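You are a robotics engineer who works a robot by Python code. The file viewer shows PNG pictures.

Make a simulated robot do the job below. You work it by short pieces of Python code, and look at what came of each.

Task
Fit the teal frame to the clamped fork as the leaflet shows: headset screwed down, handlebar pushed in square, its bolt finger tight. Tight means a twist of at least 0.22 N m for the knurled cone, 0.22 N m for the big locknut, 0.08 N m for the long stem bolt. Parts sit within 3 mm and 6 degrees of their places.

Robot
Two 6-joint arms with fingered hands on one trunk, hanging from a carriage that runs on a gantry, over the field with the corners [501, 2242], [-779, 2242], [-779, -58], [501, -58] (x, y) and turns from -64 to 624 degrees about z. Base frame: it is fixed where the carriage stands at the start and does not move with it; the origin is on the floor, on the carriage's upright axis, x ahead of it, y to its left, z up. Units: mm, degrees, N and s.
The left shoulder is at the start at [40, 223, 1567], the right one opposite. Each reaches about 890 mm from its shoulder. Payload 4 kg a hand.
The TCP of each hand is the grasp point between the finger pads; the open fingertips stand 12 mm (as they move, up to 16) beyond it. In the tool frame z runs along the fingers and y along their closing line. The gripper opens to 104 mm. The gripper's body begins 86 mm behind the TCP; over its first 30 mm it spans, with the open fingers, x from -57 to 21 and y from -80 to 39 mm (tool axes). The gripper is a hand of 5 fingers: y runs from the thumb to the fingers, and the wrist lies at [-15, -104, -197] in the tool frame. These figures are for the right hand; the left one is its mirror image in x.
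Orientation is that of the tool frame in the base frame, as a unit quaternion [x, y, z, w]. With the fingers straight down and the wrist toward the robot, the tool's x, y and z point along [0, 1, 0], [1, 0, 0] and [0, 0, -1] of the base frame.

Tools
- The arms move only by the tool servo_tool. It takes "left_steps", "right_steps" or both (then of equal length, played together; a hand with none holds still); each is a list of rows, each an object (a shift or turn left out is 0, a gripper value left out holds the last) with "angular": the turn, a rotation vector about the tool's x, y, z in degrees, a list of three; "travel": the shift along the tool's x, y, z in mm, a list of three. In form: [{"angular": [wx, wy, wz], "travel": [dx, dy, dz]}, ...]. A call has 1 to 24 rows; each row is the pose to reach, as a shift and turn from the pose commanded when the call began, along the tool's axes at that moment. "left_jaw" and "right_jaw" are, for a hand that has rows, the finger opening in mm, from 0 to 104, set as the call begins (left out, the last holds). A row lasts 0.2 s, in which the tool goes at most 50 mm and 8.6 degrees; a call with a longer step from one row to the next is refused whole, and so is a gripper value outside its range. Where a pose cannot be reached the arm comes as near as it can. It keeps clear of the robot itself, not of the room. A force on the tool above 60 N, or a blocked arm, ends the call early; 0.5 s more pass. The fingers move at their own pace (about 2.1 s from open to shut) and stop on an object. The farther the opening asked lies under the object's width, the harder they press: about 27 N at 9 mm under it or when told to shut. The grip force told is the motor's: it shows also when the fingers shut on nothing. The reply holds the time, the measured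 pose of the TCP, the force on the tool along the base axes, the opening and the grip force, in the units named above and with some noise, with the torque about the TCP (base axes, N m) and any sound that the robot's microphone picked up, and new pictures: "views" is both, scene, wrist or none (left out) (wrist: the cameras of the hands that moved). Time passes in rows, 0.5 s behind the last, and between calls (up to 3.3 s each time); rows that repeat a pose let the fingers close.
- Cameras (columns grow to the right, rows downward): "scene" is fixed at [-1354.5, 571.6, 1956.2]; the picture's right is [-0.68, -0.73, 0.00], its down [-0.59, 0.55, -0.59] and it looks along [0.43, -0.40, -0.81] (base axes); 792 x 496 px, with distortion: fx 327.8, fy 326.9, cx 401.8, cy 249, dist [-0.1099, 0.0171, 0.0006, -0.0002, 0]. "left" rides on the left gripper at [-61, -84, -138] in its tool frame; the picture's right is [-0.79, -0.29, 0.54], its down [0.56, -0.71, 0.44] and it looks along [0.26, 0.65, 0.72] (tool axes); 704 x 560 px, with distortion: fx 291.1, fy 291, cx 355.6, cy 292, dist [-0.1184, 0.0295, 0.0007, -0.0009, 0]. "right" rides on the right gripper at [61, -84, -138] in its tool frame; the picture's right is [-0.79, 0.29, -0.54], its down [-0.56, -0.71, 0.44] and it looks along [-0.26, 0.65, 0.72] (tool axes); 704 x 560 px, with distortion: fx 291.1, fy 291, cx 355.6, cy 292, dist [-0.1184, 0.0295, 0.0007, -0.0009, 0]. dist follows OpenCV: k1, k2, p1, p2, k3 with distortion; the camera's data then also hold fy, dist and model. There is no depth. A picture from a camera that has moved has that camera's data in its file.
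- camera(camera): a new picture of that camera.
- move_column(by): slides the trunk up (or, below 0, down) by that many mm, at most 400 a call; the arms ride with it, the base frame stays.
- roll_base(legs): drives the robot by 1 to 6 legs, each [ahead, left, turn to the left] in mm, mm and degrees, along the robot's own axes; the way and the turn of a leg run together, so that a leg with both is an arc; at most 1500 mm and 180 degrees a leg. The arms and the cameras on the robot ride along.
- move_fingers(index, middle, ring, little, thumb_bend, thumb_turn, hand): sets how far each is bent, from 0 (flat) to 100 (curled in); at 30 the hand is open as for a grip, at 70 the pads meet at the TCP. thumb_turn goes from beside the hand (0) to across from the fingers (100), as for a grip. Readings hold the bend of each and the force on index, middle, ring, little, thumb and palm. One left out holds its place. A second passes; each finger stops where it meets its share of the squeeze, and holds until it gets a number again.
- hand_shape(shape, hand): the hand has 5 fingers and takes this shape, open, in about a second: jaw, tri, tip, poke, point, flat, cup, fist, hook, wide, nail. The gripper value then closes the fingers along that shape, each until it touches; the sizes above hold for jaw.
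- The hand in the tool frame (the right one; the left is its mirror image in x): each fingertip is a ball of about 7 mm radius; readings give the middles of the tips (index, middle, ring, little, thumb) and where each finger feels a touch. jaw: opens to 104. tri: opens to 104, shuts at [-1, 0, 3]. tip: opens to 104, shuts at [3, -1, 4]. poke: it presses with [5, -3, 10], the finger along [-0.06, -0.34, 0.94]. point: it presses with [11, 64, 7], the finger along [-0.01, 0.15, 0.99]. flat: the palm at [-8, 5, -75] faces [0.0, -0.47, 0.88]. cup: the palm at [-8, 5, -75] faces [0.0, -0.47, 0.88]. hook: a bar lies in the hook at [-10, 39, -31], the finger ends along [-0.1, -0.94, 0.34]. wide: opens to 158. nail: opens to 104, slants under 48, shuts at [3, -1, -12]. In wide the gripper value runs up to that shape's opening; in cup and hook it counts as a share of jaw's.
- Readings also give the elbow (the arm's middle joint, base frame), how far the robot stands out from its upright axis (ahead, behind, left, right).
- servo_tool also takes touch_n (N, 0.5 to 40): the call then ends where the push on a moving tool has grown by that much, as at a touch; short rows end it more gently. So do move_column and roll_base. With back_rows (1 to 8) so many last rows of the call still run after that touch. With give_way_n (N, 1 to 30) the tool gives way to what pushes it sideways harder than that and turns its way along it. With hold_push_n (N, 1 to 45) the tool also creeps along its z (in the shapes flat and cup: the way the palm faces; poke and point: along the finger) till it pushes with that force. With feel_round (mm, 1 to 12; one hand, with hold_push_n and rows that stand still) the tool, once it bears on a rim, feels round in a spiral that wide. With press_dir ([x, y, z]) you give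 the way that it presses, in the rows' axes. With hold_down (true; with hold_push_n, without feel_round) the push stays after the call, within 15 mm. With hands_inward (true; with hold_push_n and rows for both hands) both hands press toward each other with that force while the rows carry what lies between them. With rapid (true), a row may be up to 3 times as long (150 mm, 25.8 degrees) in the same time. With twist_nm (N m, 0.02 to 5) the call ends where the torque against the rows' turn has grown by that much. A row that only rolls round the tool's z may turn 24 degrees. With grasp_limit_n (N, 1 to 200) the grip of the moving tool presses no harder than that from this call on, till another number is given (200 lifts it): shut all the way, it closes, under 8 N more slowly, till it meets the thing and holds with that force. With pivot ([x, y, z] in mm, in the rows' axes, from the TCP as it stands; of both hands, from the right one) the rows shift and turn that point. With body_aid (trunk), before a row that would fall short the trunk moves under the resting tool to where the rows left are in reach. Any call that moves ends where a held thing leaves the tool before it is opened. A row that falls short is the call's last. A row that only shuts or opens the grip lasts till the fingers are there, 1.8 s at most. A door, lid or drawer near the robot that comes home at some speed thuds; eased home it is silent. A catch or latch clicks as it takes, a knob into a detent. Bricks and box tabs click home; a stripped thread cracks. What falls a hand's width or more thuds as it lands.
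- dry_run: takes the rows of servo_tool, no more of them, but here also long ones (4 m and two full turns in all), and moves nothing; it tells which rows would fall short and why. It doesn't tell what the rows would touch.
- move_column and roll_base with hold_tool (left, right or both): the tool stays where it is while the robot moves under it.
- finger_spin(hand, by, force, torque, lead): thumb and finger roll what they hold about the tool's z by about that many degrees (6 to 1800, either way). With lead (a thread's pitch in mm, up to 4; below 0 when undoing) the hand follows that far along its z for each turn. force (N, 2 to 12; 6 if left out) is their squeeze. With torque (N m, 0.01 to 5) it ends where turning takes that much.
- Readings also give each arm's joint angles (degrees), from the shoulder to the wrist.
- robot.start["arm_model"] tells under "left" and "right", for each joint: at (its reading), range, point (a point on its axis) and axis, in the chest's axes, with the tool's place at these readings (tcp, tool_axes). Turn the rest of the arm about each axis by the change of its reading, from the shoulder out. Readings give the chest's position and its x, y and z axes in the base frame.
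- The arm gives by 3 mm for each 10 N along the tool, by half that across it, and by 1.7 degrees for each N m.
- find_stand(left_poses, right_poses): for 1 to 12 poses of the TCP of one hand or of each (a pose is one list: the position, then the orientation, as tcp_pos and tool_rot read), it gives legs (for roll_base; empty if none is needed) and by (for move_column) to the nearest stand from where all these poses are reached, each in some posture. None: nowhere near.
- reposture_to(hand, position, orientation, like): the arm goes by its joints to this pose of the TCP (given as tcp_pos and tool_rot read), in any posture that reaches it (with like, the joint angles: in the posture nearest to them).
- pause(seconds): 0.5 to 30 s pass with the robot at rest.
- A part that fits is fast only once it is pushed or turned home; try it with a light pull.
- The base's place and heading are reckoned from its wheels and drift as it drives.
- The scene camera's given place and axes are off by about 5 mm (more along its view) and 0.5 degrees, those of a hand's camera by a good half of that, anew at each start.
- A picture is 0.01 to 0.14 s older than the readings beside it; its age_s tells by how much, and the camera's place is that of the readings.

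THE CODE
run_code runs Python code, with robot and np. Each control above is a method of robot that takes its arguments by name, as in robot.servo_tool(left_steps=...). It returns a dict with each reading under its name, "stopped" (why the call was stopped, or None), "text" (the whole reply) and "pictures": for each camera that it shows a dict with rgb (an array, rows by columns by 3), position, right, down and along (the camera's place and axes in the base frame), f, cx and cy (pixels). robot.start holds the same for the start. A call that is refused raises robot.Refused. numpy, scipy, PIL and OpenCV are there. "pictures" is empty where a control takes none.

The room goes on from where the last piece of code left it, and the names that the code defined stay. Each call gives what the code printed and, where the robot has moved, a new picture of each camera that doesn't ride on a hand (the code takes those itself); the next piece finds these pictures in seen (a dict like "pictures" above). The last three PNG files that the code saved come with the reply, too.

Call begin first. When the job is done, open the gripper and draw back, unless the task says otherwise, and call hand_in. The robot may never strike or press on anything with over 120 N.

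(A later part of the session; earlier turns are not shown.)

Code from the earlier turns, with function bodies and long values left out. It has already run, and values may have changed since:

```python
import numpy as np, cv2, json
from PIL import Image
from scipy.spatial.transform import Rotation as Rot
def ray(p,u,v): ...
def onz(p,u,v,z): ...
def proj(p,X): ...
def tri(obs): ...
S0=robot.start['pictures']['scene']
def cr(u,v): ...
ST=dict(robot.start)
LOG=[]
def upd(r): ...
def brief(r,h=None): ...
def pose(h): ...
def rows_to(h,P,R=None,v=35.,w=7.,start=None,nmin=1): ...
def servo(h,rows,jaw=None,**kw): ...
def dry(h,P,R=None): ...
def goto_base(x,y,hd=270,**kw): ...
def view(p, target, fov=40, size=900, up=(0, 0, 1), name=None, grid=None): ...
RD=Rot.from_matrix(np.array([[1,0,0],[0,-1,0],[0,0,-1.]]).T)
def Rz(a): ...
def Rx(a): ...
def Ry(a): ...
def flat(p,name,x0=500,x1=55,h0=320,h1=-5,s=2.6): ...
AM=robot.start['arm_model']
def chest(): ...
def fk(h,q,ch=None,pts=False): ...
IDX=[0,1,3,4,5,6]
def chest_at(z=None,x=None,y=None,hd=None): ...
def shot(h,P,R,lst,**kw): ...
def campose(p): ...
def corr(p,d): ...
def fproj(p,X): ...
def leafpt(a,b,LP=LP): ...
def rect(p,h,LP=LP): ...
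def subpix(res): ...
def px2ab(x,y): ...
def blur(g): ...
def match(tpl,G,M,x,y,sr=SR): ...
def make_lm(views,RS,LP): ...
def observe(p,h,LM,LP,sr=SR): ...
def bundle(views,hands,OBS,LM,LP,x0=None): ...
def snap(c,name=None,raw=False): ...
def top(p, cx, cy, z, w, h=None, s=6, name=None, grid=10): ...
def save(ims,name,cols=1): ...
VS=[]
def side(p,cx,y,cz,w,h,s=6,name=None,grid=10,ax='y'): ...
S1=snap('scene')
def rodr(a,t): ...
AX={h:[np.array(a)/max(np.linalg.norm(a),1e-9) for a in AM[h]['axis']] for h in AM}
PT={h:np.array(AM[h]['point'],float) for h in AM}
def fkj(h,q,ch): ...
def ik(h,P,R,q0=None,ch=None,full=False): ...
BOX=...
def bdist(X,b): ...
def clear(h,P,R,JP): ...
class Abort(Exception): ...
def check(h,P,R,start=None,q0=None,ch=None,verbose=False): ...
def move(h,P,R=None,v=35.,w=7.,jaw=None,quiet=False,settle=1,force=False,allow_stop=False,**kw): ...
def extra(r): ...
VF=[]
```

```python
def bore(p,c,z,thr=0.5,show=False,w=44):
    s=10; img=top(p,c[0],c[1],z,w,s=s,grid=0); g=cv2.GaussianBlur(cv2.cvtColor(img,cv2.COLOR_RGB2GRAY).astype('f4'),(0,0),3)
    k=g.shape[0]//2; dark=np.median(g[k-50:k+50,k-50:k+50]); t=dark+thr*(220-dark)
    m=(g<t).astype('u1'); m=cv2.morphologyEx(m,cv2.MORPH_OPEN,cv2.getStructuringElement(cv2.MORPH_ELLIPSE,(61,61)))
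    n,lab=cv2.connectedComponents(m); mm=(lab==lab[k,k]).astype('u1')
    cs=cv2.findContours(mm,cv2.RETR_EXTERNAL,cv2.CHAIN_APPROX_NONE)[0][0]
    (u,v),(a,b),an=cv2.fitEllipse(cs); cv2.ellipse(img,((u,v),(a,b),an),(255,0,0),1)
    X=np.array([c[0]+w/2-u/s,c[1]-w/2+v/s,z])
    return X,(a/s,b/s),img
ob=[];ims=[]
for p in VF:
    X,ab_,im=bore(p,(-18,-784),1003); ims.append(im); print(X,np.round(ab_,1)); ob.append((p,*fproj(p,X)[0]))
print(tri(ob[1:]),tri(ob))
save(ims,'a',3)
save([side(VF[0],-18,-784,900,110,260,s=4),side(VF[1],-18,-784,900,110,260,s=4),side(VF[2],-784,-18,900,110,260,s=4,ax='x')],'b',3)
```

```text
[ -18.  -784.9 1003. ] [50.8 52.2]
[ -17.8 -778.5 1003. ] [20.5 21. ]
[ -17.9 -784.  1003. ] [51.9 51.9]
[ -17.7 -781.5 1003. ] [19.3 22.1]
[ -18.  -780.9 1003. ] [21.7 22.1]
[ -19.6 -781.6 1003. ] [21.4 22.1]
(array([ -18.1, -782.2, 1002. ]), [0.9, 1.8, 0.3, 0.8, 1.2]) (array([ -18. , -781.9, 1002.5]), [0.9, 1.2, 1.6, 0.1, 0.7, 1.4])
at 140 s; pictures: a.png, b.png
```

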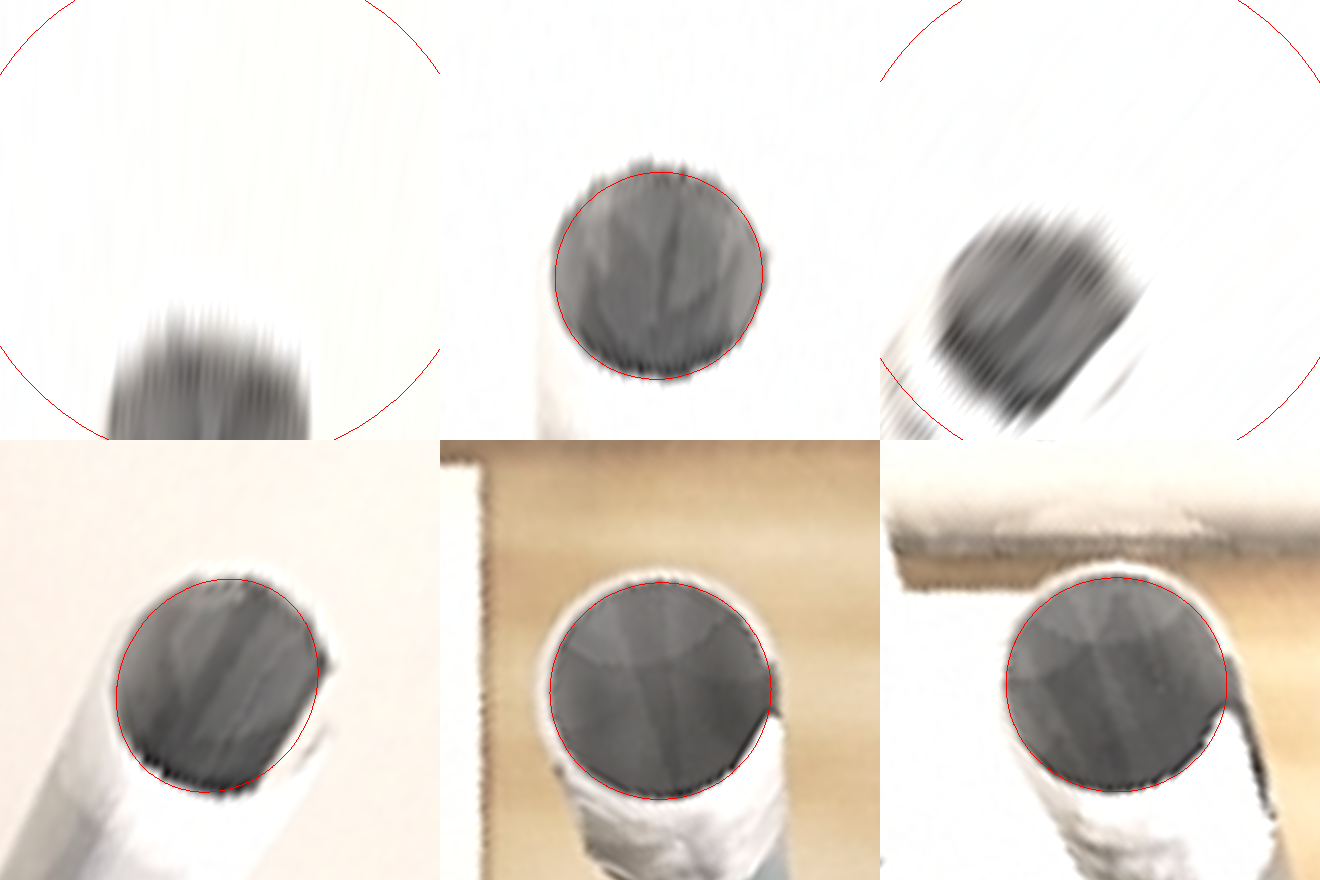

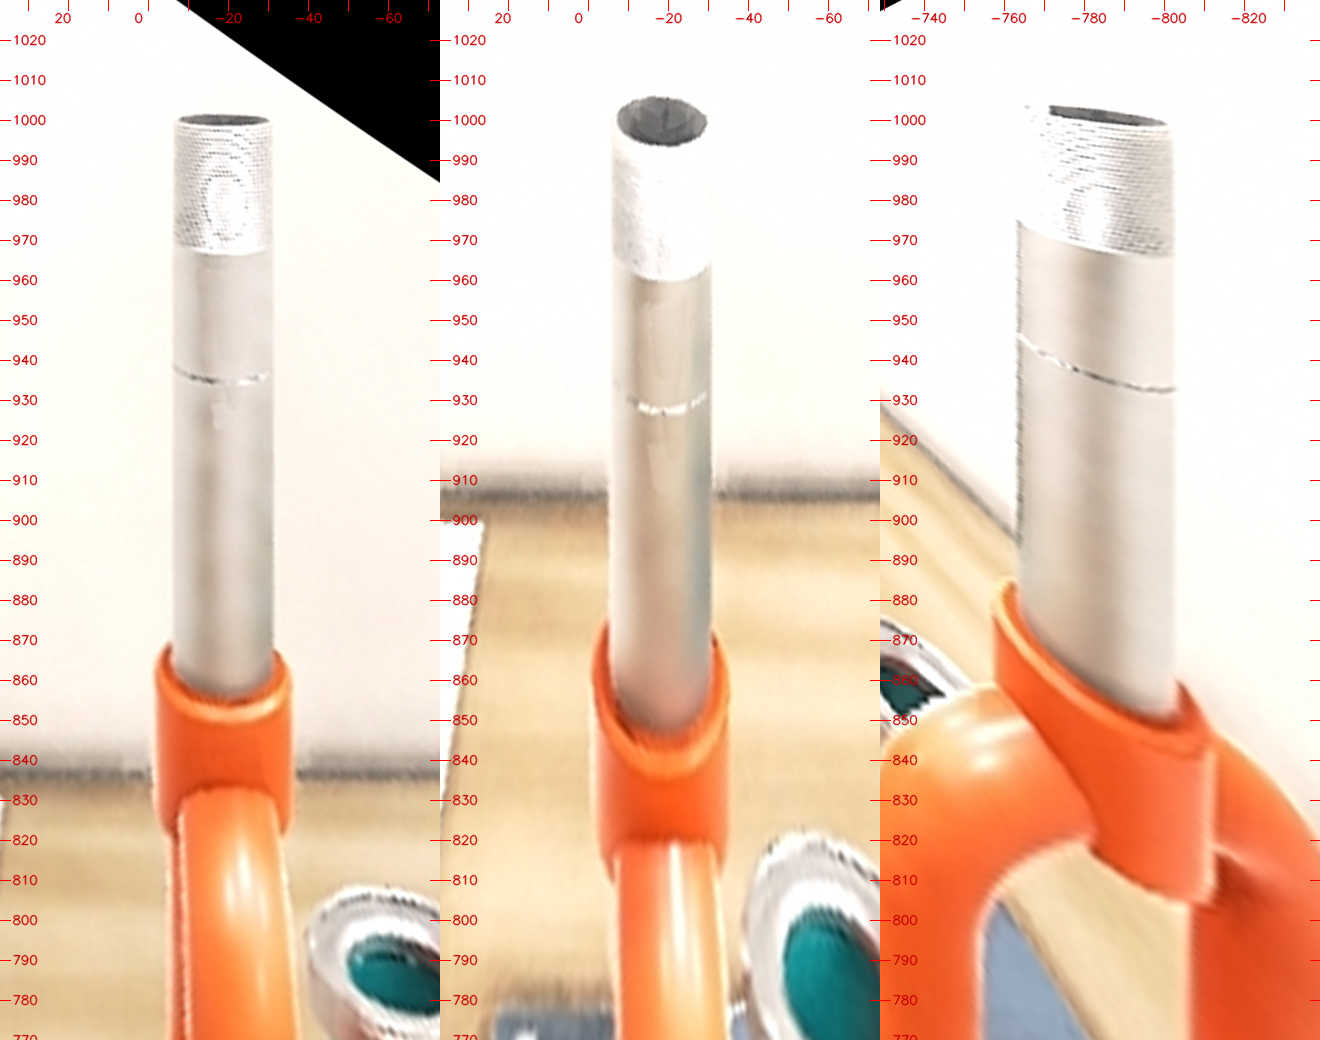

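```python
FK=np.array([-18.3,-783.,1000.5])
move('left',[60,-640,1040],RD)
move('left',[200,-560,900],RD)
for zc in (1320,1250,1200,1150):
  for yaw in (0,20):
    q,e,JP=ik('left',[334,-517,683],Rz(yaw)*RD,ch=chest_at(z=zc),full=True); print(zc,yaw,q.round(0),round(e,1),JP[3],clear('left',np.array([334,-517,683]),Rz(yaw)*RD,JP))
for zc in (1320,1250,1200,1150):
  for P,R in (([-18,-783,1010],RD),([-18,-783,870],Ry(40)*RD),([-18,-783,970],Ry(40)*RD)):
    q,e,JP=ik('left',P,R,ch=chest_at(z=zc),full=True); print(zc,P,q.round(0),round(e,1),JP[3],JP[5])
```

```text
left at [  60.2 -641.1 1041.2] err 1.6mm 0.5deg F=[0.2, 0.0, -0.1] gap=0.0 stop=None []
left at [ 199.5 -559.1  900.3] err 1.1mm 0.4deg F=[-0.5, 0.4, 0.3] gap=0.0 stop=None []
1320 0 [ 16.  33.   0.  43.  62. -35. -44.] 0.0 [ 169.1 -208.4 1052. ] (np.float64(86.09740747243293), 'shelf')
1320 20 [ 11.  29.   0.  50.  31. -29.   1.] 0.0 [ 147.1 -184.6 1029.7] (np.float64(115.47629170291316), 'shelf')
1250 0 [  4.  39.   0.  67.  54. -41. -21.] 0.0 [ 198.7 -149.3  986.9] (np.float64(86.08703707806902), 'shelf')
1250 20 [  2.  35.   0.  71.  28. -40.  14.] 0.0 [ 177.8 -138.1  969.1] (np.float64(115.46177280643059), 'shelf')
1200 0 [ -1.  45.   0.  78.  53. -45. -11.] 0.0 [ 224.  -126.6  956.4] (np.float64(81.9247791237328), 'shelf')
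1200 20 [ -2.  40.   0.  82.  29. -46.  20.] 0.0 [ 203.6 -118.8  936.9] (np.float64(114.19478611442366), 'shelf')
1150 0 [ -5.  52.   0.  87.  54. -46.  -3.] 0.0 [ 251.9 -111.5  936.5] (np.float64(74.45495522845988), 'shelf')
1150 20 [ -6.  47.   0.  90.  31. -50.  27.] 0.0 [ 232.5 -106.1  913.8] (np.float64(106.55894298847477), 'shelf')
1320 [-18, -783, 1010] [ 49.  -5.   0.  62.  -5. -75.   3.] 0.0 [ -49.9 -378.6 1119.4] [  -3.  -678.6 1207.2]
1320 [-18, -783, 870] [ 59.   9.   0.  15.  58. -48. -22.] 4.5 [  33.7 -394.3 1148.7] [ 117.9 -673.4 1013.4]
1320 [-18, -783, 970] [ 47.  10.   0.  55.  45. -66.   4.] 0.0 [  37.7 -368.6 1111.7] [ 120.3 -678.6 1111.4]
1250 [-18, -783, 1010] [ 54.  -5.   0.  66.  -5. -83.   2.] 0.0 [ -51.  -395.4 1075.3] [  -3.  -678.6 1207.2]
1250 [-18, -783, 870] [ 48.   9.   0.  49.  47. -62.  -0.] 0.0 [  36.3 -370.5 1043.8] [ 120.2 -678.6 1011.4]
1250 [-18, -783, 970] [ 49.  10.   0.  64.  43. -74.  12.] 0.0 [  40.7 -374.1 1049.9] [ 120.3 -678.6 1111.4]
1200 [-18, -783, 1010] [ 59.  -5.   0.  67.  -5. -89.   2.] 0.0 [ -51.2 -408.6 1050. ] [  -3.  -678.6 1207.2]
1200 [-18, -783, 870] [ 47.  10.   0.  58.  44. -69.   7.] 0.0 [  38.6 -369.   992.5] [ 120.3 -678.6 1011.4]
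1200 [-18, -783, 970] [ 52.  10.   0.  68.  42. -80.  16.] 0.0 [  42.3 -383.4 1013.8] [ 120.3 -678.6 1111.4]
1150 [-18, -783, 1010] [ 65.  -5.   0.  66.  -5. -93.   2.] 0.0 [ -50.9 -421.4 1029.8] [  -3.  -678.6 1207.2]
1150 [-18, -783, 870] [ 49.  10.   0.  64.  43. -74.  12.] 0.0 [  40.7 -374.1  949.9] [ 120.3 -678.6 1011.4]
1150 [-18, -783, 970] [ 55.  11.   0.  70.  41. -84.  19.] 0.0 [  43.2 -395.1  983.4] [ 120.3 -678.6 1111.4]
at 143 s; pictures: scene
```

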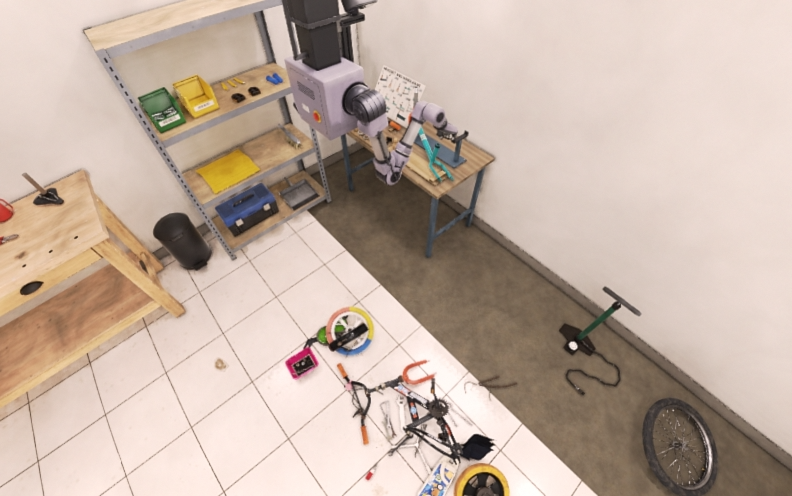

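```python
def trunk(z,**kw):
    d=z-ST['chest position'][2]
    r=upd(robot.move_column(by=float(d),**kw)); print('chest',r['chest position'],r['stopped'],extra(r)); return r
def hold(h,n=3,jaw=None,**kw): return servo(h,[dict(travel=[0,0,0])]*n,jaw=jaw,**kw)
def tips(h='left'):
    P,R=pose(h); return P+R.apply(np.array(ST[h+'_fingertips']))
trunk(1230)
r=upd(robot.hand_shape(shape='tip',hand='left'))
RG=Rz(8)*RD
move('left',[338,-517,740],RG,jaw=56)
hold('left'); print(ST['left_fingertips'],ST['left_finger_gap']); print(tips())
p=snap('left','left'); top(p,334,-517,683,130,80,s=8,name='a');
```

```text
chest [-241.2, -56.8, 1229.5] None []
left at [ 335.7 -517.3  740.5] err 2.4mm 0.4deg F=[0.4, 0.2, 0.2] gap=53.8 stop=None []
[[-9.0, 33.4, 3.9], [9.5, -4.7, -46.7], [26.0, -6.8, -54.3], [41.9, -10.0, -62.0], [0.0, -36.0, 3.2]] 54.3
[[ 331.7 -551.3  736.9]
 [ 344.8 -510.9  787.4]
 [ 360.9 -506.5  794.9]
 [ 376.2 -501.   802.5]
 [ 330.8 -481.4  737.4]]
at 148 s; pictures: scene, left.png, a.png
```

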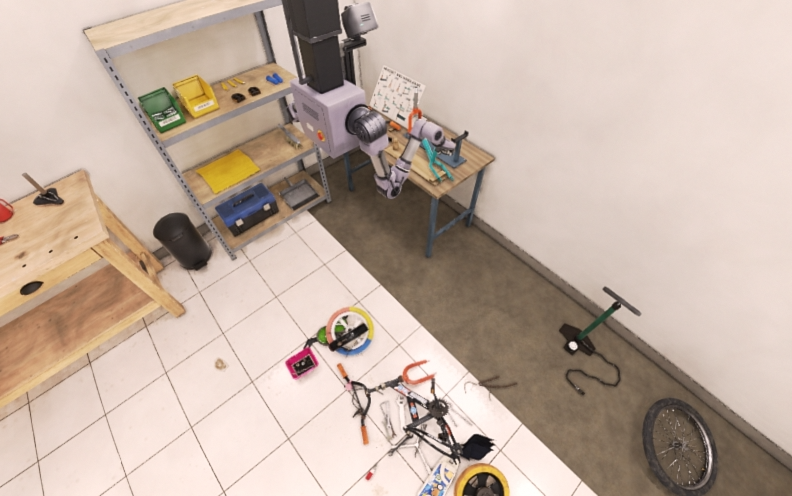

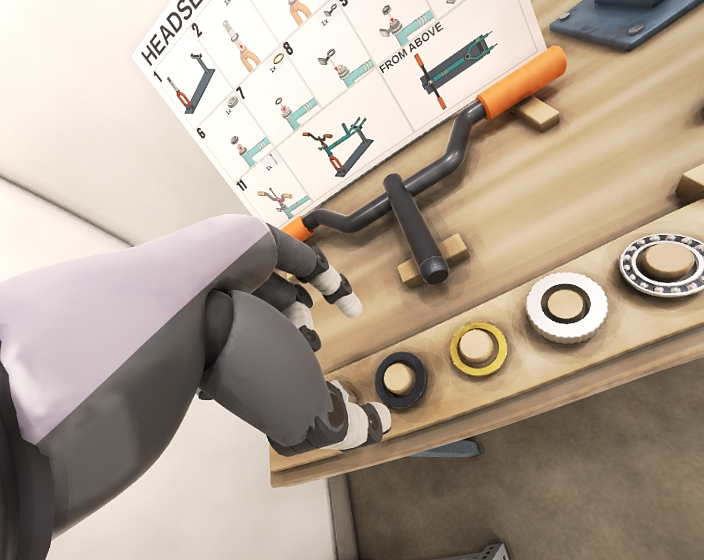

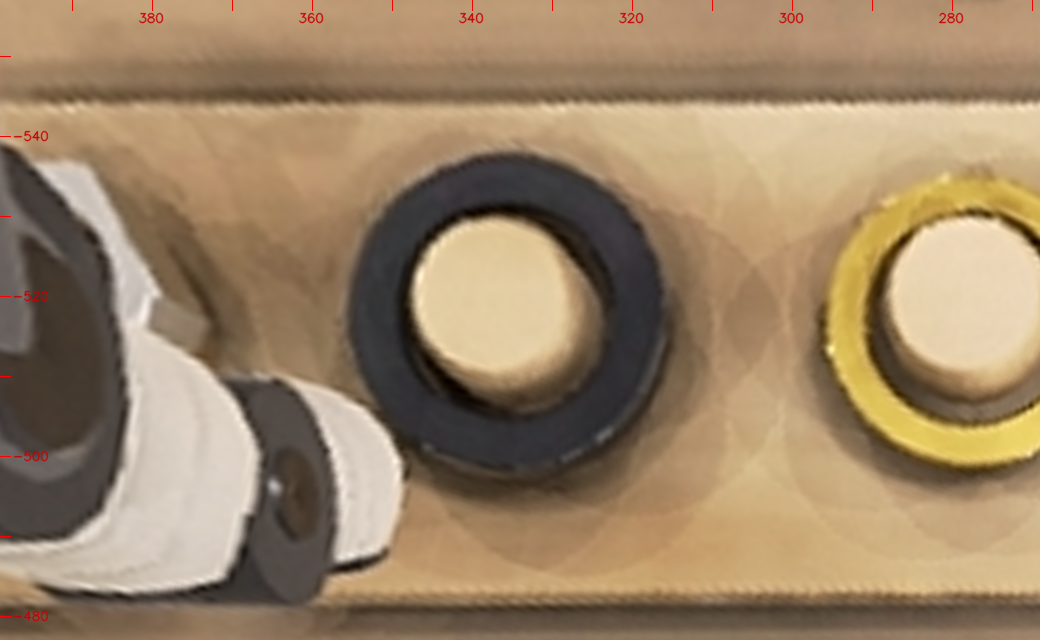

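```python
def avg(h='left',n=4,pr=False):
    Ps=[];Qs=[];T=[];F=[];M=[]
    for i in range(n):
        r=upd(robot.pause(seconds=0.5)); Ps.append(r[h+'_tcp_pos']);Qs.append(r[h+'_tool_rot']);T.append(r[h+'_fingertips']);F.append(r[h+'_ft_force']);M.append(r[h+'_wrist_torque'])
    ST[h+'_tcp_pos']=np.mean(Ps,0); ST[h+'_tool_rot']=Rot.from_quat(Qs).mean().as_quat(); ST[h+'_fingertips']=np.mean(T,0); ST[h+'_ft_force']=np.mean(F,0); ST[h+'_wrist_torque']=np.mean(M,0)
    if pr: print(np.round(np.std(Ps,0),2).tolist(),np.round(np.std(T,0),2).tolist(),np.round(np.std(F,0),2).tolist(),np.round(np.std(M,0),3).tolist(),np.round(np.std(Qs,0),4).tolist())
    return pose(h)
def fine(h,P,R,tol=0.5,n=3,**kw):
    for i in range(3):
        p,Rr=avg(h,n)
        e=np.linalg.norm(p-np.array(P)); ea=np.degrees((Rr.inv()*R).magnitude())
        if e<tol and ea<0.3: break
        move(h,P,R,v=15,w=4,quiet=True,**kw)
    else: p,Rr=avg(h,n)
    print('fine',p,'err %.2f %.2f'%(np.linalg.norm(p-np.array(P)),np.degrees((Rr.inv()*R).magnitude())))
def shift(h,d,step=5.,settle=1,**kw):
    # relative shift in base axes from the commanded pose
    d=pose(h)[1].inv().apply(np.array(d,float)); n=min(24-settle,max(1,int(np.ceil(np.linalg.norm(d)/step))))
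    rows=[dict(travel=(d*i/n).tolist()) for i in range(1,n+1)]
    r=servo(h,rows+[rows[-1]]*settle,**kw)
    print(f"{h} {r[h+'_tcp_pos']} F={r[h+'_ft_force']} T={r[h+'_wrist_torque']} gap={r[h+'_finger_gap']} ff={r[h+'_finger forces']} stop={r['stopped']}",[l for l in extra(r) if l!=r['stopped']]); return r
avg('left',8,True)
fine('left',[340.2,-519.3,700],RG)
r=shift('left',[0,0,-24],step=1.2,touch_n=1.5)
avg(); print(tips(),ST['left_ft_force'],ST['left_finger forces'])
p=snap('left','left')
```

```text
[0.04, 0.05, 0.0] [[0.0, 0.0, 0.0], [0.0, 0.0, 0.0], [0.0, 0.0, 0.0], [0.0, 0.0, 0.0], [0.0, 0.0, 0.0]] [0.31, 0.58, 0.41] [0.023, 0.014, 0.022] [0.0, 0.0, 0.0, 0.0]
fine [ 341.4 -520.3  701.4] err 2.10 0.49
left [340.6, -520.7, 678.3] F=[-0.6, -0.3, 1.4] T=[0.05, 0.01, 0.01] gap=54.9 ff=[0.0, 0.0, 0.0, 0.0, 1.3, 0.0] stop=stopped in row 20 (left hand): the force on the tool changed by as much as was asked; the commanded pose now lies on the row's line, as far along as the tool got []
[[ 336.2 -555.   674.6]
 [ 349.3 -514.8  725.2]
 [ 365.3 -510.5  732.9]
 [ 380.6 -505.3  740.7]
 [ 336.  -484.5  675.1]] [-0.1 -0.2  0.8] [0.0, 0.0, 0.0, 0.0, 1.0, 0.0]
at 167 s; pictures: scene, left.png
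```

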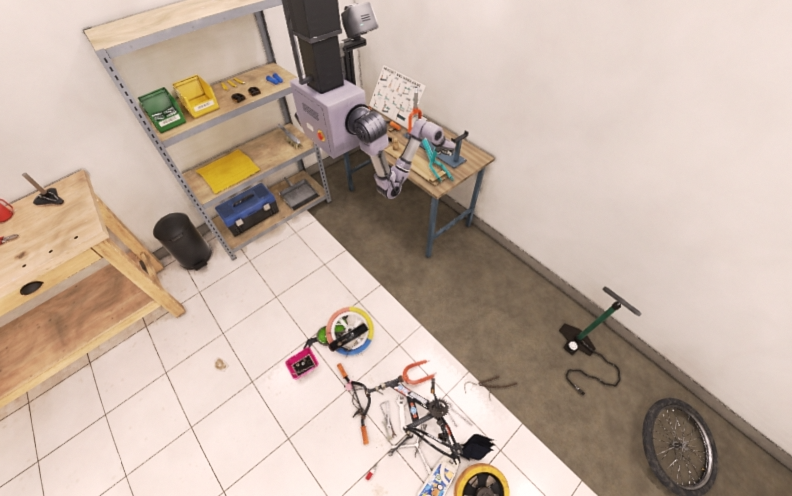

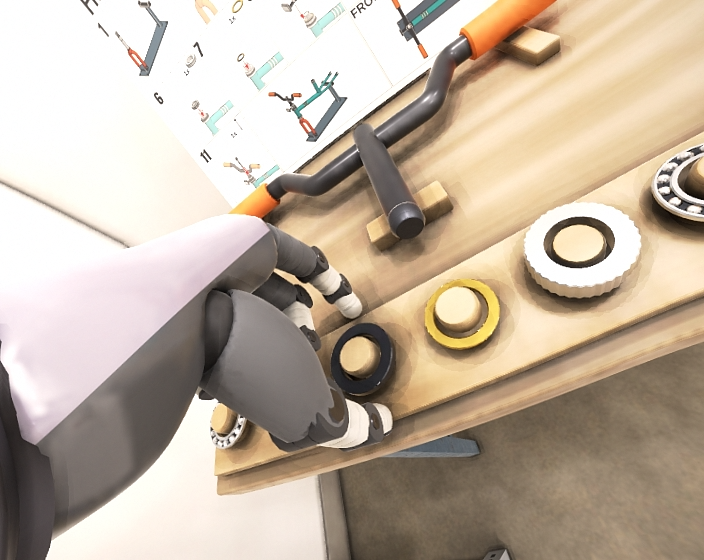

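```python
shift('left',[0,0,30],step=10)
def stepb(h,d,n=2):
    dd=pose(h)[1].inv().apply(np.array(d,float)); r=servo(h,[dict(travel=dd.tolist())]*n); return np.array(r[h+'_tcp_pos'])
p0=pose('left')[0]; cum=np.zeros(3)
for d in [[0,0,0]]*2+[[.5,0,0]]*5+[[-.5,0,0]]*7+[[0,.5,0]]*5+[[0,-.5,0]]*6:
    cum+=d; print(cum,stepb('left',d)-p0,ST['left_tool_rot'],ST['chest position'])
```

```text
left [341.5, -519.7, 708.9] F=[0.1, -0.1, -0.3] T=[0.01, 0.01, 0.08] gap=56.3 ff=[0.0, 0.1, 0.0, 0.0, 0.1, 0.1] stop=None []
[0. 0. 0.] [ 0.1 -0.4  0.1] [0.998, 0.067, 0.002, 0.0] [-241.3, -56.7, 1229.5]
[0. 0. 0.] [ 0.1 -0.5  0.1] [0.998, 0.067, 0.002, 0.0] [-241.3, -56.7, 1229.5]
[0.5 0.  0. ] [ 0.1 -0.4  0.1] [0.998, 0.067, 0.002, 0.0] [-241.3, -56.7, 1229.5]
[1. 0. 0.] [ 0.  -0.4  0.1] [0.998, 0.067, 0.002, 0.0] [-241.3, -56.7, 1229.5]
[1.5 0.  0. ] [ 0.4 -1.8  0.3] [0.998, 0.067, 0.002, 0.0] [-241.3, -56.7, 1229.5]
[2. 0. 0.] [ 0.5 -1.9  0.4] [0.998, 0.067, 0.002, 0.0] [-241.3, -56.8, 1229.5]
[2.5 0.  0. ] [ 1.1 -0.5 -0.2] [0.998, 0.067, 0.002, 0.0] [-241.2, -56.7, 1229.5]
[2. 0. 0.] [ 0.7 -0.9 -0.2] [0.998, 0.067, 0.002, 0.0] [-241.3, -56.7, 1229.5]
[1.5 0.  0. ] [ 0.9 -0.4  1.4] [0.998, 0.067, 0.002, 0.0] [-241.3, -56.8, 1229.5]
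[1. 0. 0.] [-0.3 -0.3  0.1] [0.998, 0.067, 0.004, 0.001] [-241.3, -56.7, 1229.5]
[0.5 0.  0. ] [-0.4 -0.5  0.1] [0.998, 0.066, 0.002, 0.001] [-241.3, -56.7, 1229.5]
[0. 0. 0.] [-0.1  1.5  0.8] [0.998, 0.066, 0.003, 0.0] [-241.3, -56.7, 1229.5]
[-0.5  0.   0. ] [-2.3  0.   0.7] [0.998, 0.066, 0.003, 0.0] [-241.3, -56.7, 1229.5]
[-1.  0.  0.] [-2.3 -0.1  0.7] [0.998, 0.067, 0.003, 0.001] [-241.3, -56.7, 1229.5]
[-1.   0.5  0. ] [-2.6  0.3  0.8] [0.998, 0.067, 0.004, 0.0] [-241.3, -56.8, 1229.5]
[-1.  1.  0.] [-2.8  0.2  0.7] [0.998, 0.067, 0.003, 0.0] [-241.3, -56.8, 1229.5]
[-1.   1.5  0. ] [-2.4  1.3  0.3] [0.998, 0.066, 0.003, 0.0] [-241.2, -56.6, 1229.5]
[-1.  2.  0.] [-2.3  1.3  0.3] [0.998, 0.067, 0.003, 0.0] [-241.3, -56.7, 1229.5]
[-1.   2.5  0. ] [-3.4  2.6  0.6] [0.998, 0.067, 0.004, 0.001] [-241.2, -56.6, 1229.5]
[-1.  2.  0.] [-1.1  2.6 -0.2] [0.998, 0.066, 0.003, 0.001] [-241.2, -56.8, 1229.5]
[-1.   1.5  0. ] [-1.2  0.9  0.1] [0.998, 0.066, 0.003, 0.001] [-241.2, -56.7, 1229.5]
[-1.  1.  0.] [-1.3  0.7  0.3] [0.998, 0.066, 0.003, 0.001] [-241.3, -56.7, 1229.5]
[-1.   0.5  0. ] [-1.3  0.8  0.3] [0.998, 0.066, 0.003, 0.001] [-241.3, -56.7, 1229.5]
[-1.  0.  0.] [-3.8  0.3 -1.3] [0.998, 0.066, 0.003, 0.001] [-241.3, -56.7, 1229.5]
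[-1.  -0.5  0. ] [-3.8  0.3 -1.3] [0.998, 0.066, 0.003, 0.001] [-241.3, -56.7, 1229.5]
at 183 s; pictures: scene
```

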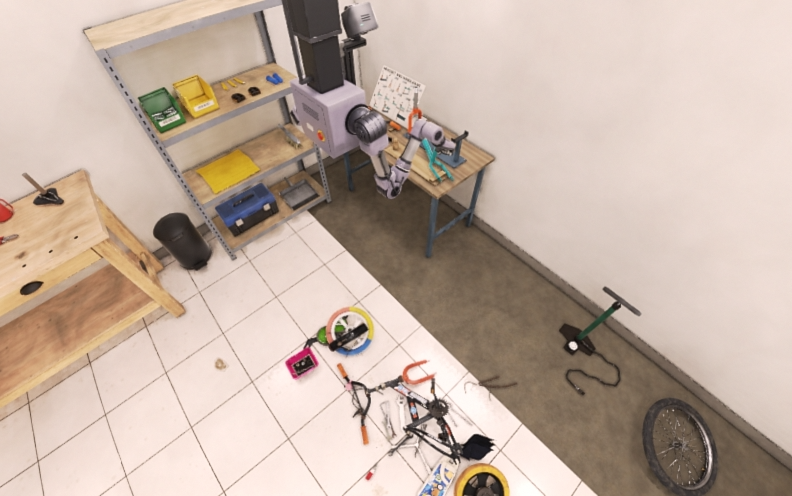

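```python
def fine(h,P,R,tol=0.6,atol=0.4,n=8,gain=0.6,w=(1,1,0.6),**kw):
    for i in range(n+1):
        p,Rr=pose(h); d=np.array(P,float)-p; rv=np.degrees((Rr.inv()*R).as_rotvec())
        if (np.linalg.norm(d*np.array(w))<tol and np.linalg.norm(rv)<atol) or i==n: break
        if np.linalg.norm(d)>5 or np.linalg.norm(rv)>2: move(h,P,R,v=12,w=4,quiet=True,**kw); continue
        r=servo(h,[dict(travel=(gain*Rr.inv().apply(d)).tolist(),angular=(gain*rv*(np.linalg.norm(rv)>0.25)).tolist())]*2,**kw)
        if r['stopped']: raise Abort(r['stopped'])
    print('fine',p,'it',i,'err',d,'%.2f deg'%np.linalg.norm(rv))
fine('left',[340.0,-519.3,684],RG)
r=hold('left',8,jaw=20,grasp_limit_n=6); brief(r,'left'); print(tips()[[0,4]],r['left_fingertips'])
r=shift('left',[0,0,25],step=2.5,touch_n=4)
p=snap('left','left')
```

```text
fine [ 339.9 -519.3  683.9] it 6 err [0.1 0.  0.1] 0.34 deg
t=189.1 stop=None
 left: pos=[339.9, -519.4, 683.9] F=[-0.1, 0.8, -0.3] T=[0.03, -0.03, 0.01] gap=33.7 g=6.6 ff=[5.4, 0.0, 0.0, 0.1, 5.3, 0.1]
[[ 336.9 -542.4  679.3]
 [ 337.1 -492.6  681.4]] [[-6.0, 22.4, 4.6], [9.6, -1.3, -60.0], [26.8, -5.4, -65.8], [43.5, -7.3, -69.9], [0.8, -26.9, 2.6]]
left [341.7, -521.6, 709.0] F=[0.0, 0.7, -0.9] T=[0.02, 0.02, 0.0] gap=33.9 ff=[5.6, 0.0, 0.0, 0.1, 5.6, 0.0] stop=None []
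at 192 s; pictures: scene, left.png
```

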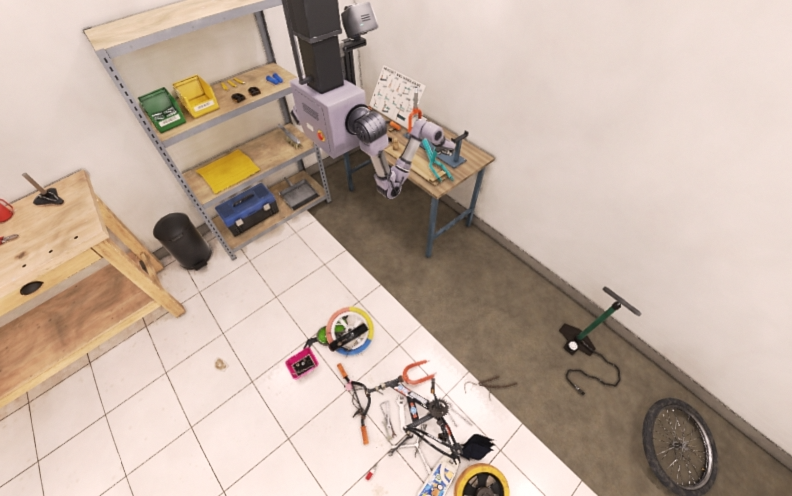

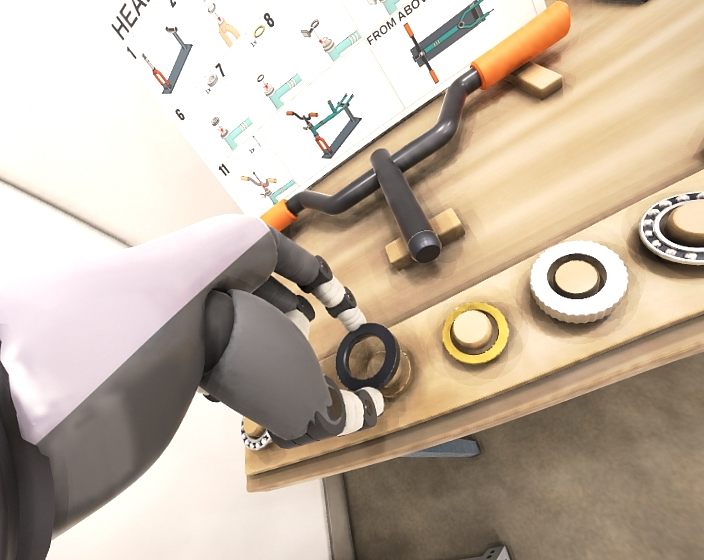

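```python
move('left',[330,-520,800],RG,quiet=True)
move('left',[120,-620,1040],RG,quiet=True)
move('left',[-15,-785,1040],RG)
def circ(img,cx,cy,w,h,s,c,r,col=(255,0,0)):
    cv2.circle(img,(int(round((cx+w/2-c[0])*s*16)),int(round((c[1]-cy+h/2)*s*16))),int(r*s*16),col,1,cv2.LINE_AA,4)
p=snap('left','left'); P,R=pose('left'); print(tips()[[0,4]])
X,ab_,im=bore(p,FK,1000.5); print(X,ab_)
a=top(p,-18,-783,P[2]-0.6,70,s=9,grid=5); b=top(p,-18,-783,1000.5,70,s=9,grid=5); circ(b,-18,-783,70,70,9,X,11.1)
save([a,b],'a',2)
```

```text
left at [ 121.  -621.9 1036.2] err 4.4mm 0.4deg F=[-0.4, 0.2, -0.4] gap=34.4 stop=None []
left at [ -15.5 -785.  1040.4] err 0.6mm 0.4deg F=[-0.3, -0.6, -0.7] gap=34.4 stop=None []
[[ -18.2 -808.  1035.8]
 [ -19.3 -758.1 1037.5]]
[ -17.8 -786.2 1000.5] (26.10059509277344, 36.06529235839844)
at 198 s; pictures: scene, left.png, a.png
```

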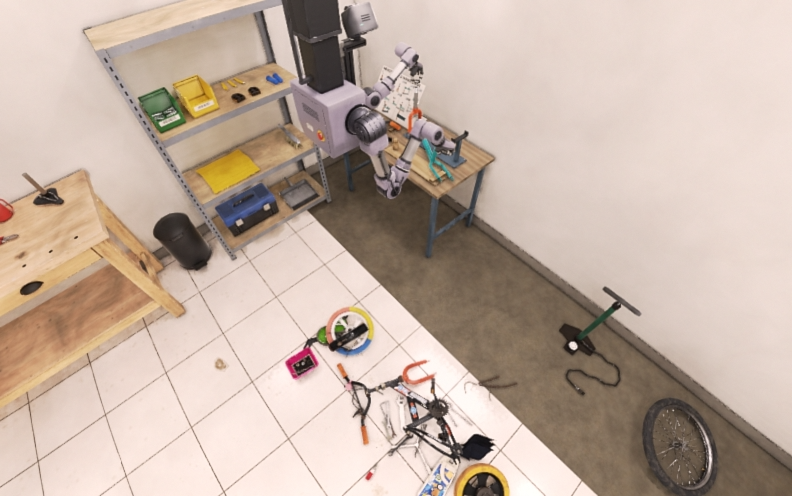

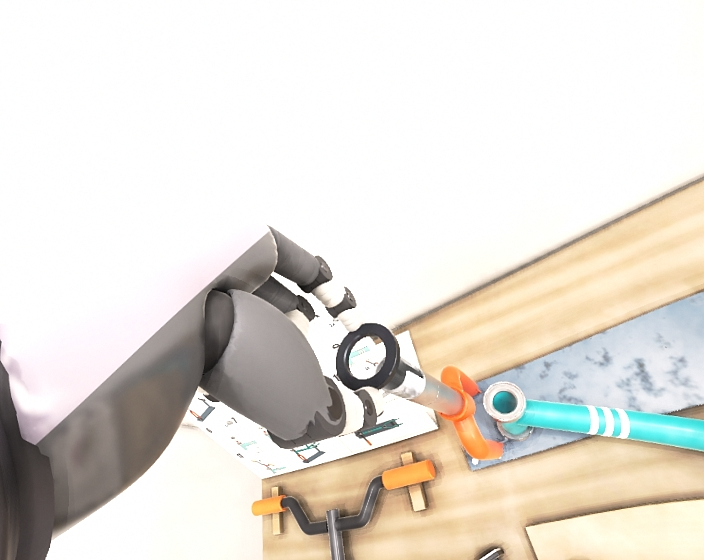

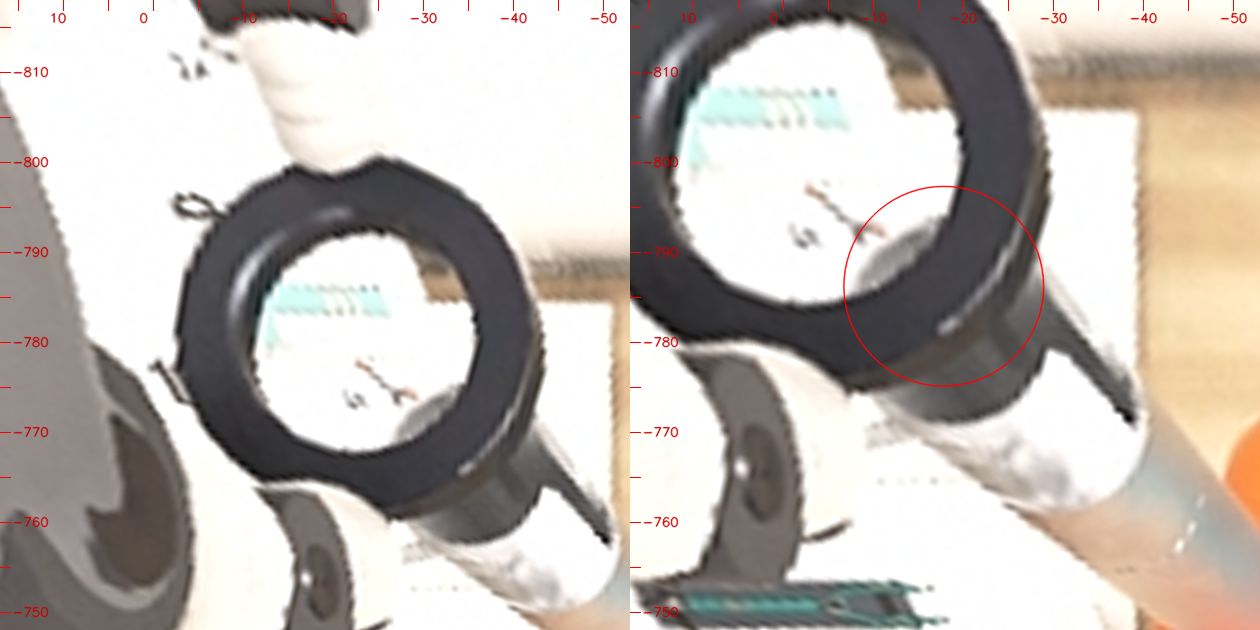

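```python
def zoom(p,c,half=60,s=8):
    u,v=c; M=np.array([[1/s,0,u-half],[0,1/s,v-half]],float)
    img=cv2.warpAffine(p['rgb'],M,(2*half*s,2*half*s),flags=cv2.INTER_CUBIC|cv2.WARP_INVERSE_MAP)
    f=lambda uv:(np.array(uv)-[u-half,v-half])*s
    return img,f
def draw3(img,f,p,X,col=(255,0,0),closed=True):
    uv=f(fproj(p,X)); cv2.polylines(img,[np.round(uv*16).astype('i4')],closed,col,1,cv2.LINE_AA,4)
def ring3(c,r,n=(0,0,1)):
    n=np.array(n,float); n/=np.linalg.norm(n); a=np.cross(n,[0.3,1,0.1]); a/=np.linalg.norm(a); b=np.cross(n,a); t=np.linspace(0,2*np.pi,72)
    return np.array(c)+r*(np.outer(np.cos(t),a)+np.outer(np.sin(t),b))
def ball(img,f,p,c,r=7,col=(0,160,255)): draw3(img,f,p,ring3(c,r,c-p['position']),col)
img,f=zoom(p,(370,365),65,8)
for t in tips()[[0,4]]: ball(img,f,p,t)
C=np.array([-21.1,-783,1036.6])
draw3(img,f,p,ring3(C,20)); draw3(img,f,p,ring3(C,13.3)); draw3(img,f,p,ring3(FK,11.1),(0,200,0));draw3(img,f,p,ring3(FK,12.7),(0,200,0))
Image.fromarray(img).save('a.png'); print(p['position'])
```

```text
[ -90.5 -712.  1173.4]
at 198 s; pictures: a.png
```

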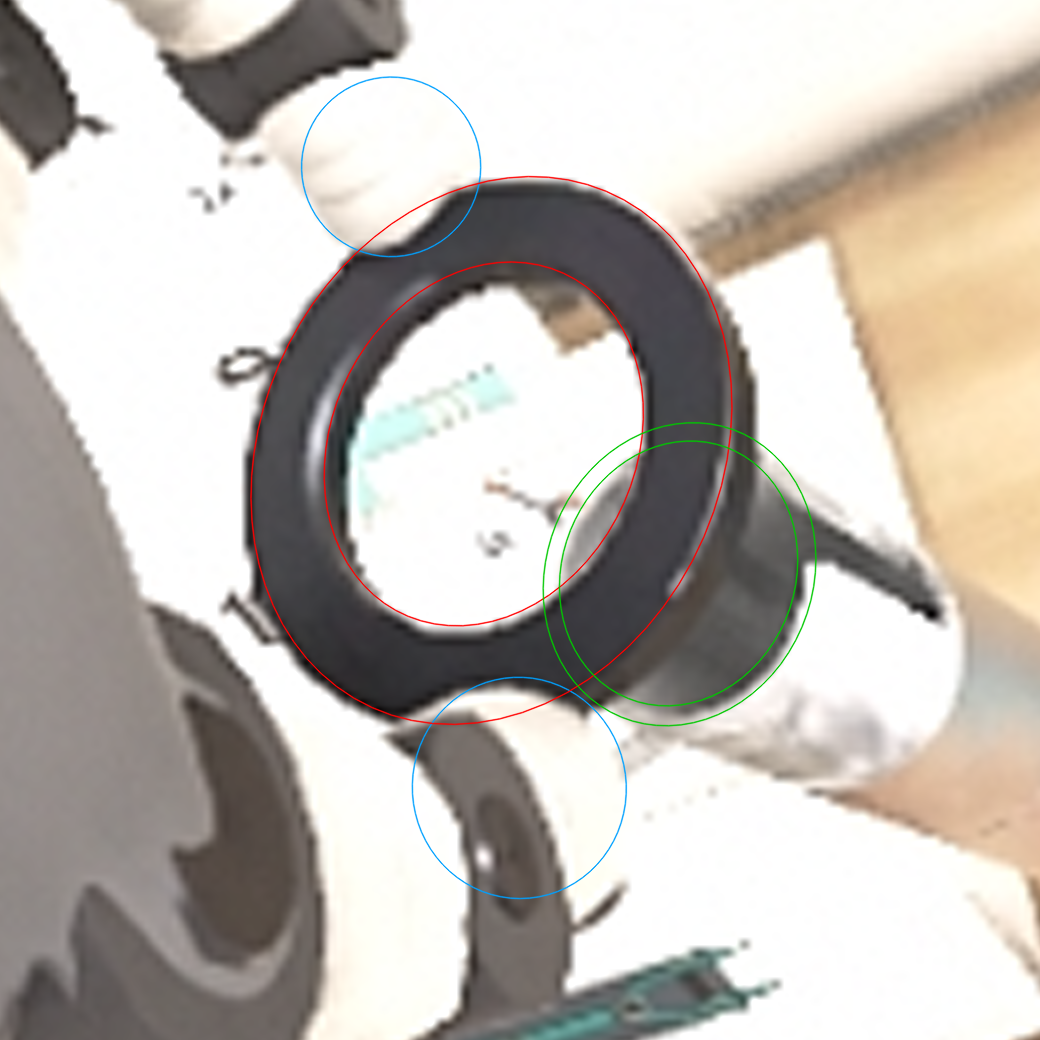

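```python
off=R.inv().apply(C-P); print(off)
def at(Cw,R,off): return np.array(Cw)-R.apply(off)
fine('left',at([FK[0],FK[1],1009],RG,off),RG)
def look(off,rs=(20,13.3),name='a',extra3=(),fk=True,h='left',half=55,s=9):
    p=snap(h); P,R=pose(h); C=P+R.apply(off)
    img,f=zoom(p,fproj(p,C)[0],half,s)
    for r_ in rs: draw3(img,f,p,ring3(C,r_))
    if fk: draw3(img,f,p,ring3(FK,11.1),(0,200,0));draw3(img,f,p,ring3(FK,12.5),(0,200,0))
    for X in extra3: draw3(img,f,p,X,(255,0,255))
    if name: Image.fromarray(img).save(name+'.png')
    return p,img
look(off,name='a')
r=shift('left',[0,0,-16],step=0.8,touch_n=1.5)
look(off,name='b');
```

```text
[-5.2 -2.8  3.8]
fine [ -12.4 -785.5 1012.1] it 8 err [-0.3  0.5  0.7] 0.23 deg
left [-11.1, -784.7, 997.5] F=[0.6, 0.3, -0.2] T=[-0.02, 0.0, 0.0] gap=34.0 ff=[5.4, 0.0, 0.1, 0.1, 5.4, 0.0] stop=None []
at 207 s; pictures: scene, a.png, b.png
```

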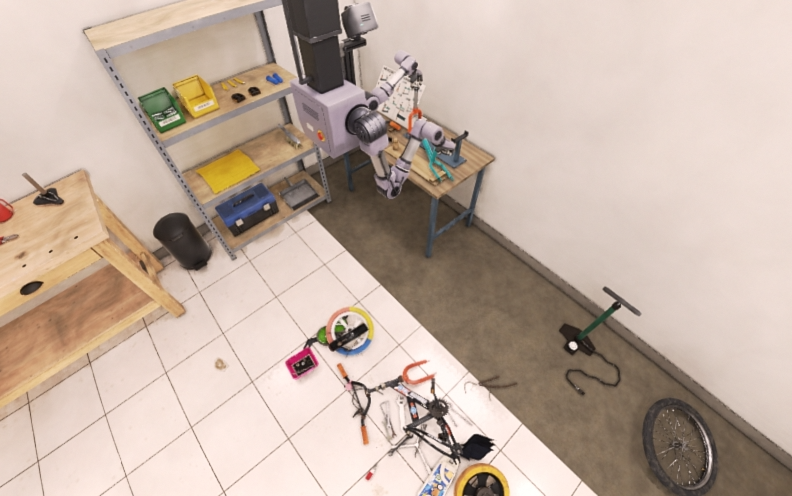

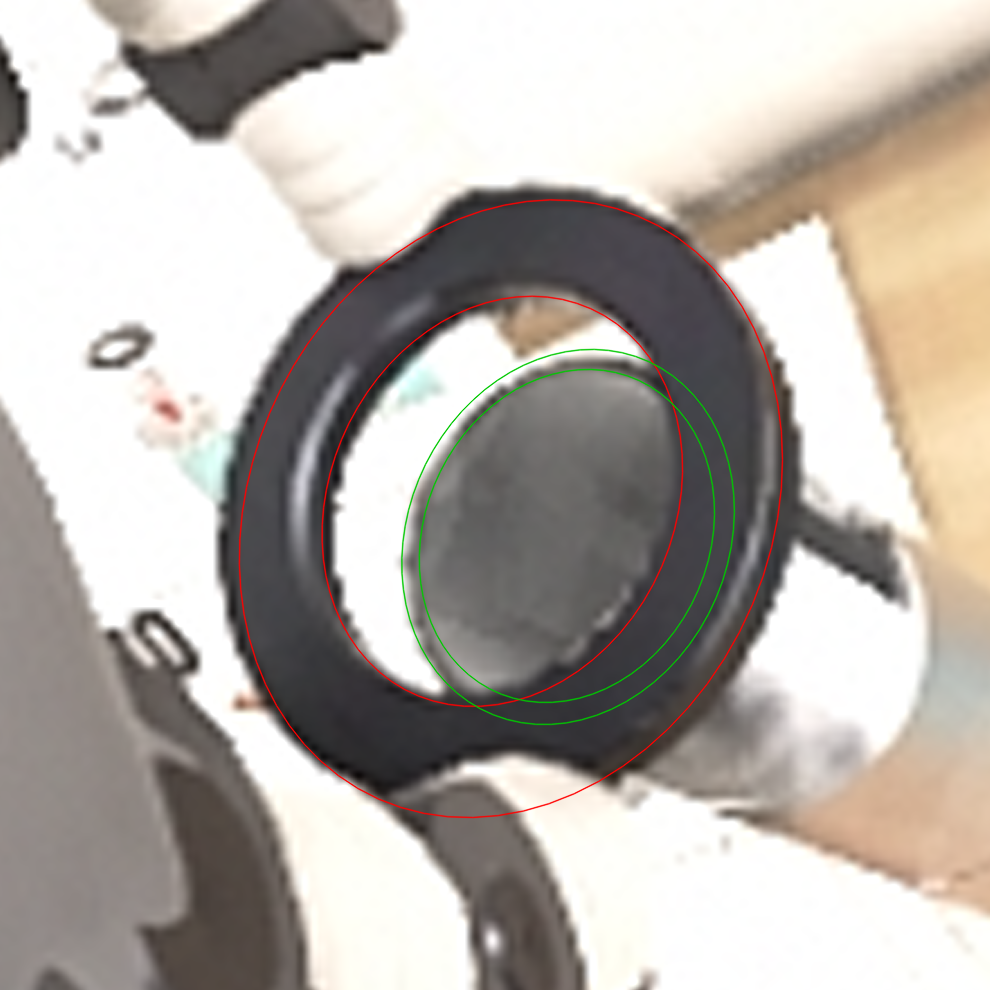

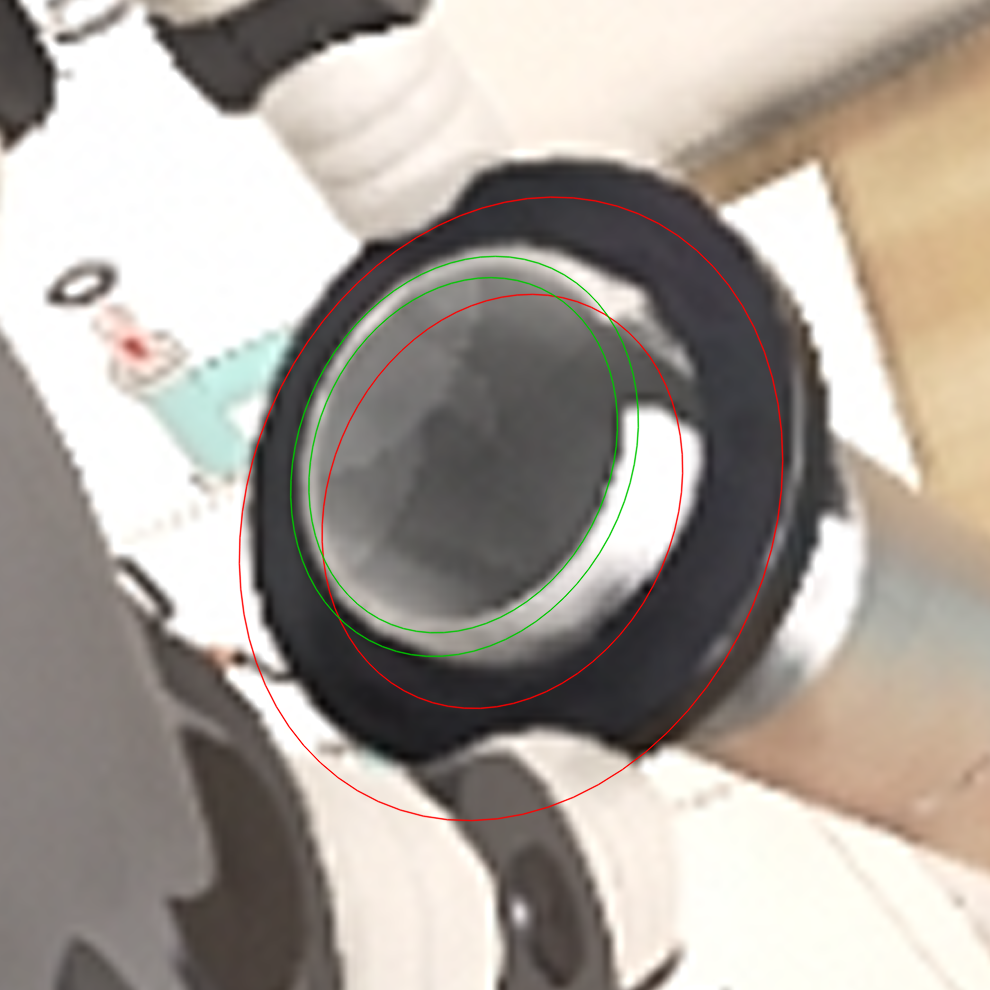

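```python
def path(h,poses,settle=1,pr=True,**kw):
    p0,R0=pose(h)
    rows=[dict(travel=R0.inv().apply(np.array(P)-p0).tolist(),angular=np.degrees((R0.inv()*R).as_rotvec()).tolist()) for P,R in poses]
    r=servo(h,rows+[rows[-1]]*settle,**kw)
    if pr: print(f"{h} {r[h+'_tcp_pos']} F={r[h+'_ft_force']} T={r[h+'_wrist_torque']} gap={r[h+'_finger_gap']} ff={r[h+'_finger forces']} stop={r['stopped']}",[l for l in extra(r) if l!=r['stopped']])
    return r
def about(h,c,axis,ang,n,d=(0,0,0)):
    P,R=pose(h); axis=np.array(axis,float)/np.linalg.norm(axis); out=[]
    for i in range(1,n+1):
        Q=Rot.from_rotvec(axis*np.radians(ang*i/n)); out.append((np.array(c)+Q.apply(P-np.array(c))+np.array(d)*i/n,Q*R))
    return out
shift('left',[-0.7,0,-14],step=2,touch_n=2.5)
T=tips(); c=(T[0]+T[4])/2; ax=T[4]-T[0]; ax[2]=0; print(c,ax)
r=path('left',about('left',c,ax,20,10,(0,0,-5)),touch_n=3)
p=snap('left','left'); print(tips()[[0,4]])
```

```text
left [-12.9, -783.8, 985.1] F=[2.5, 0.3, 0.4] T=[0.01, 0.0, -0.01] gap=34.2 ff=[5.3, 0.0, 0.1, 0.1, 6.1, 0.1] stop=None []
[ -15.3 -782.4  981.3] [ 1.  48.9  0. ]
left [-10.5, -783.1, 978.2] F=[0.5, 0.3, 0.1] T=[0.02, -0.01, 0.02] gap=34.2 ff=[5.4, 0.1, 0.0, 0.0, 5.6, 0.0] stop=None []
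[[ -14.7 -806.1  974.7]
 [ -13.4 -757.2  976.3]]
at 212 s; pictures: scene, left.png
```

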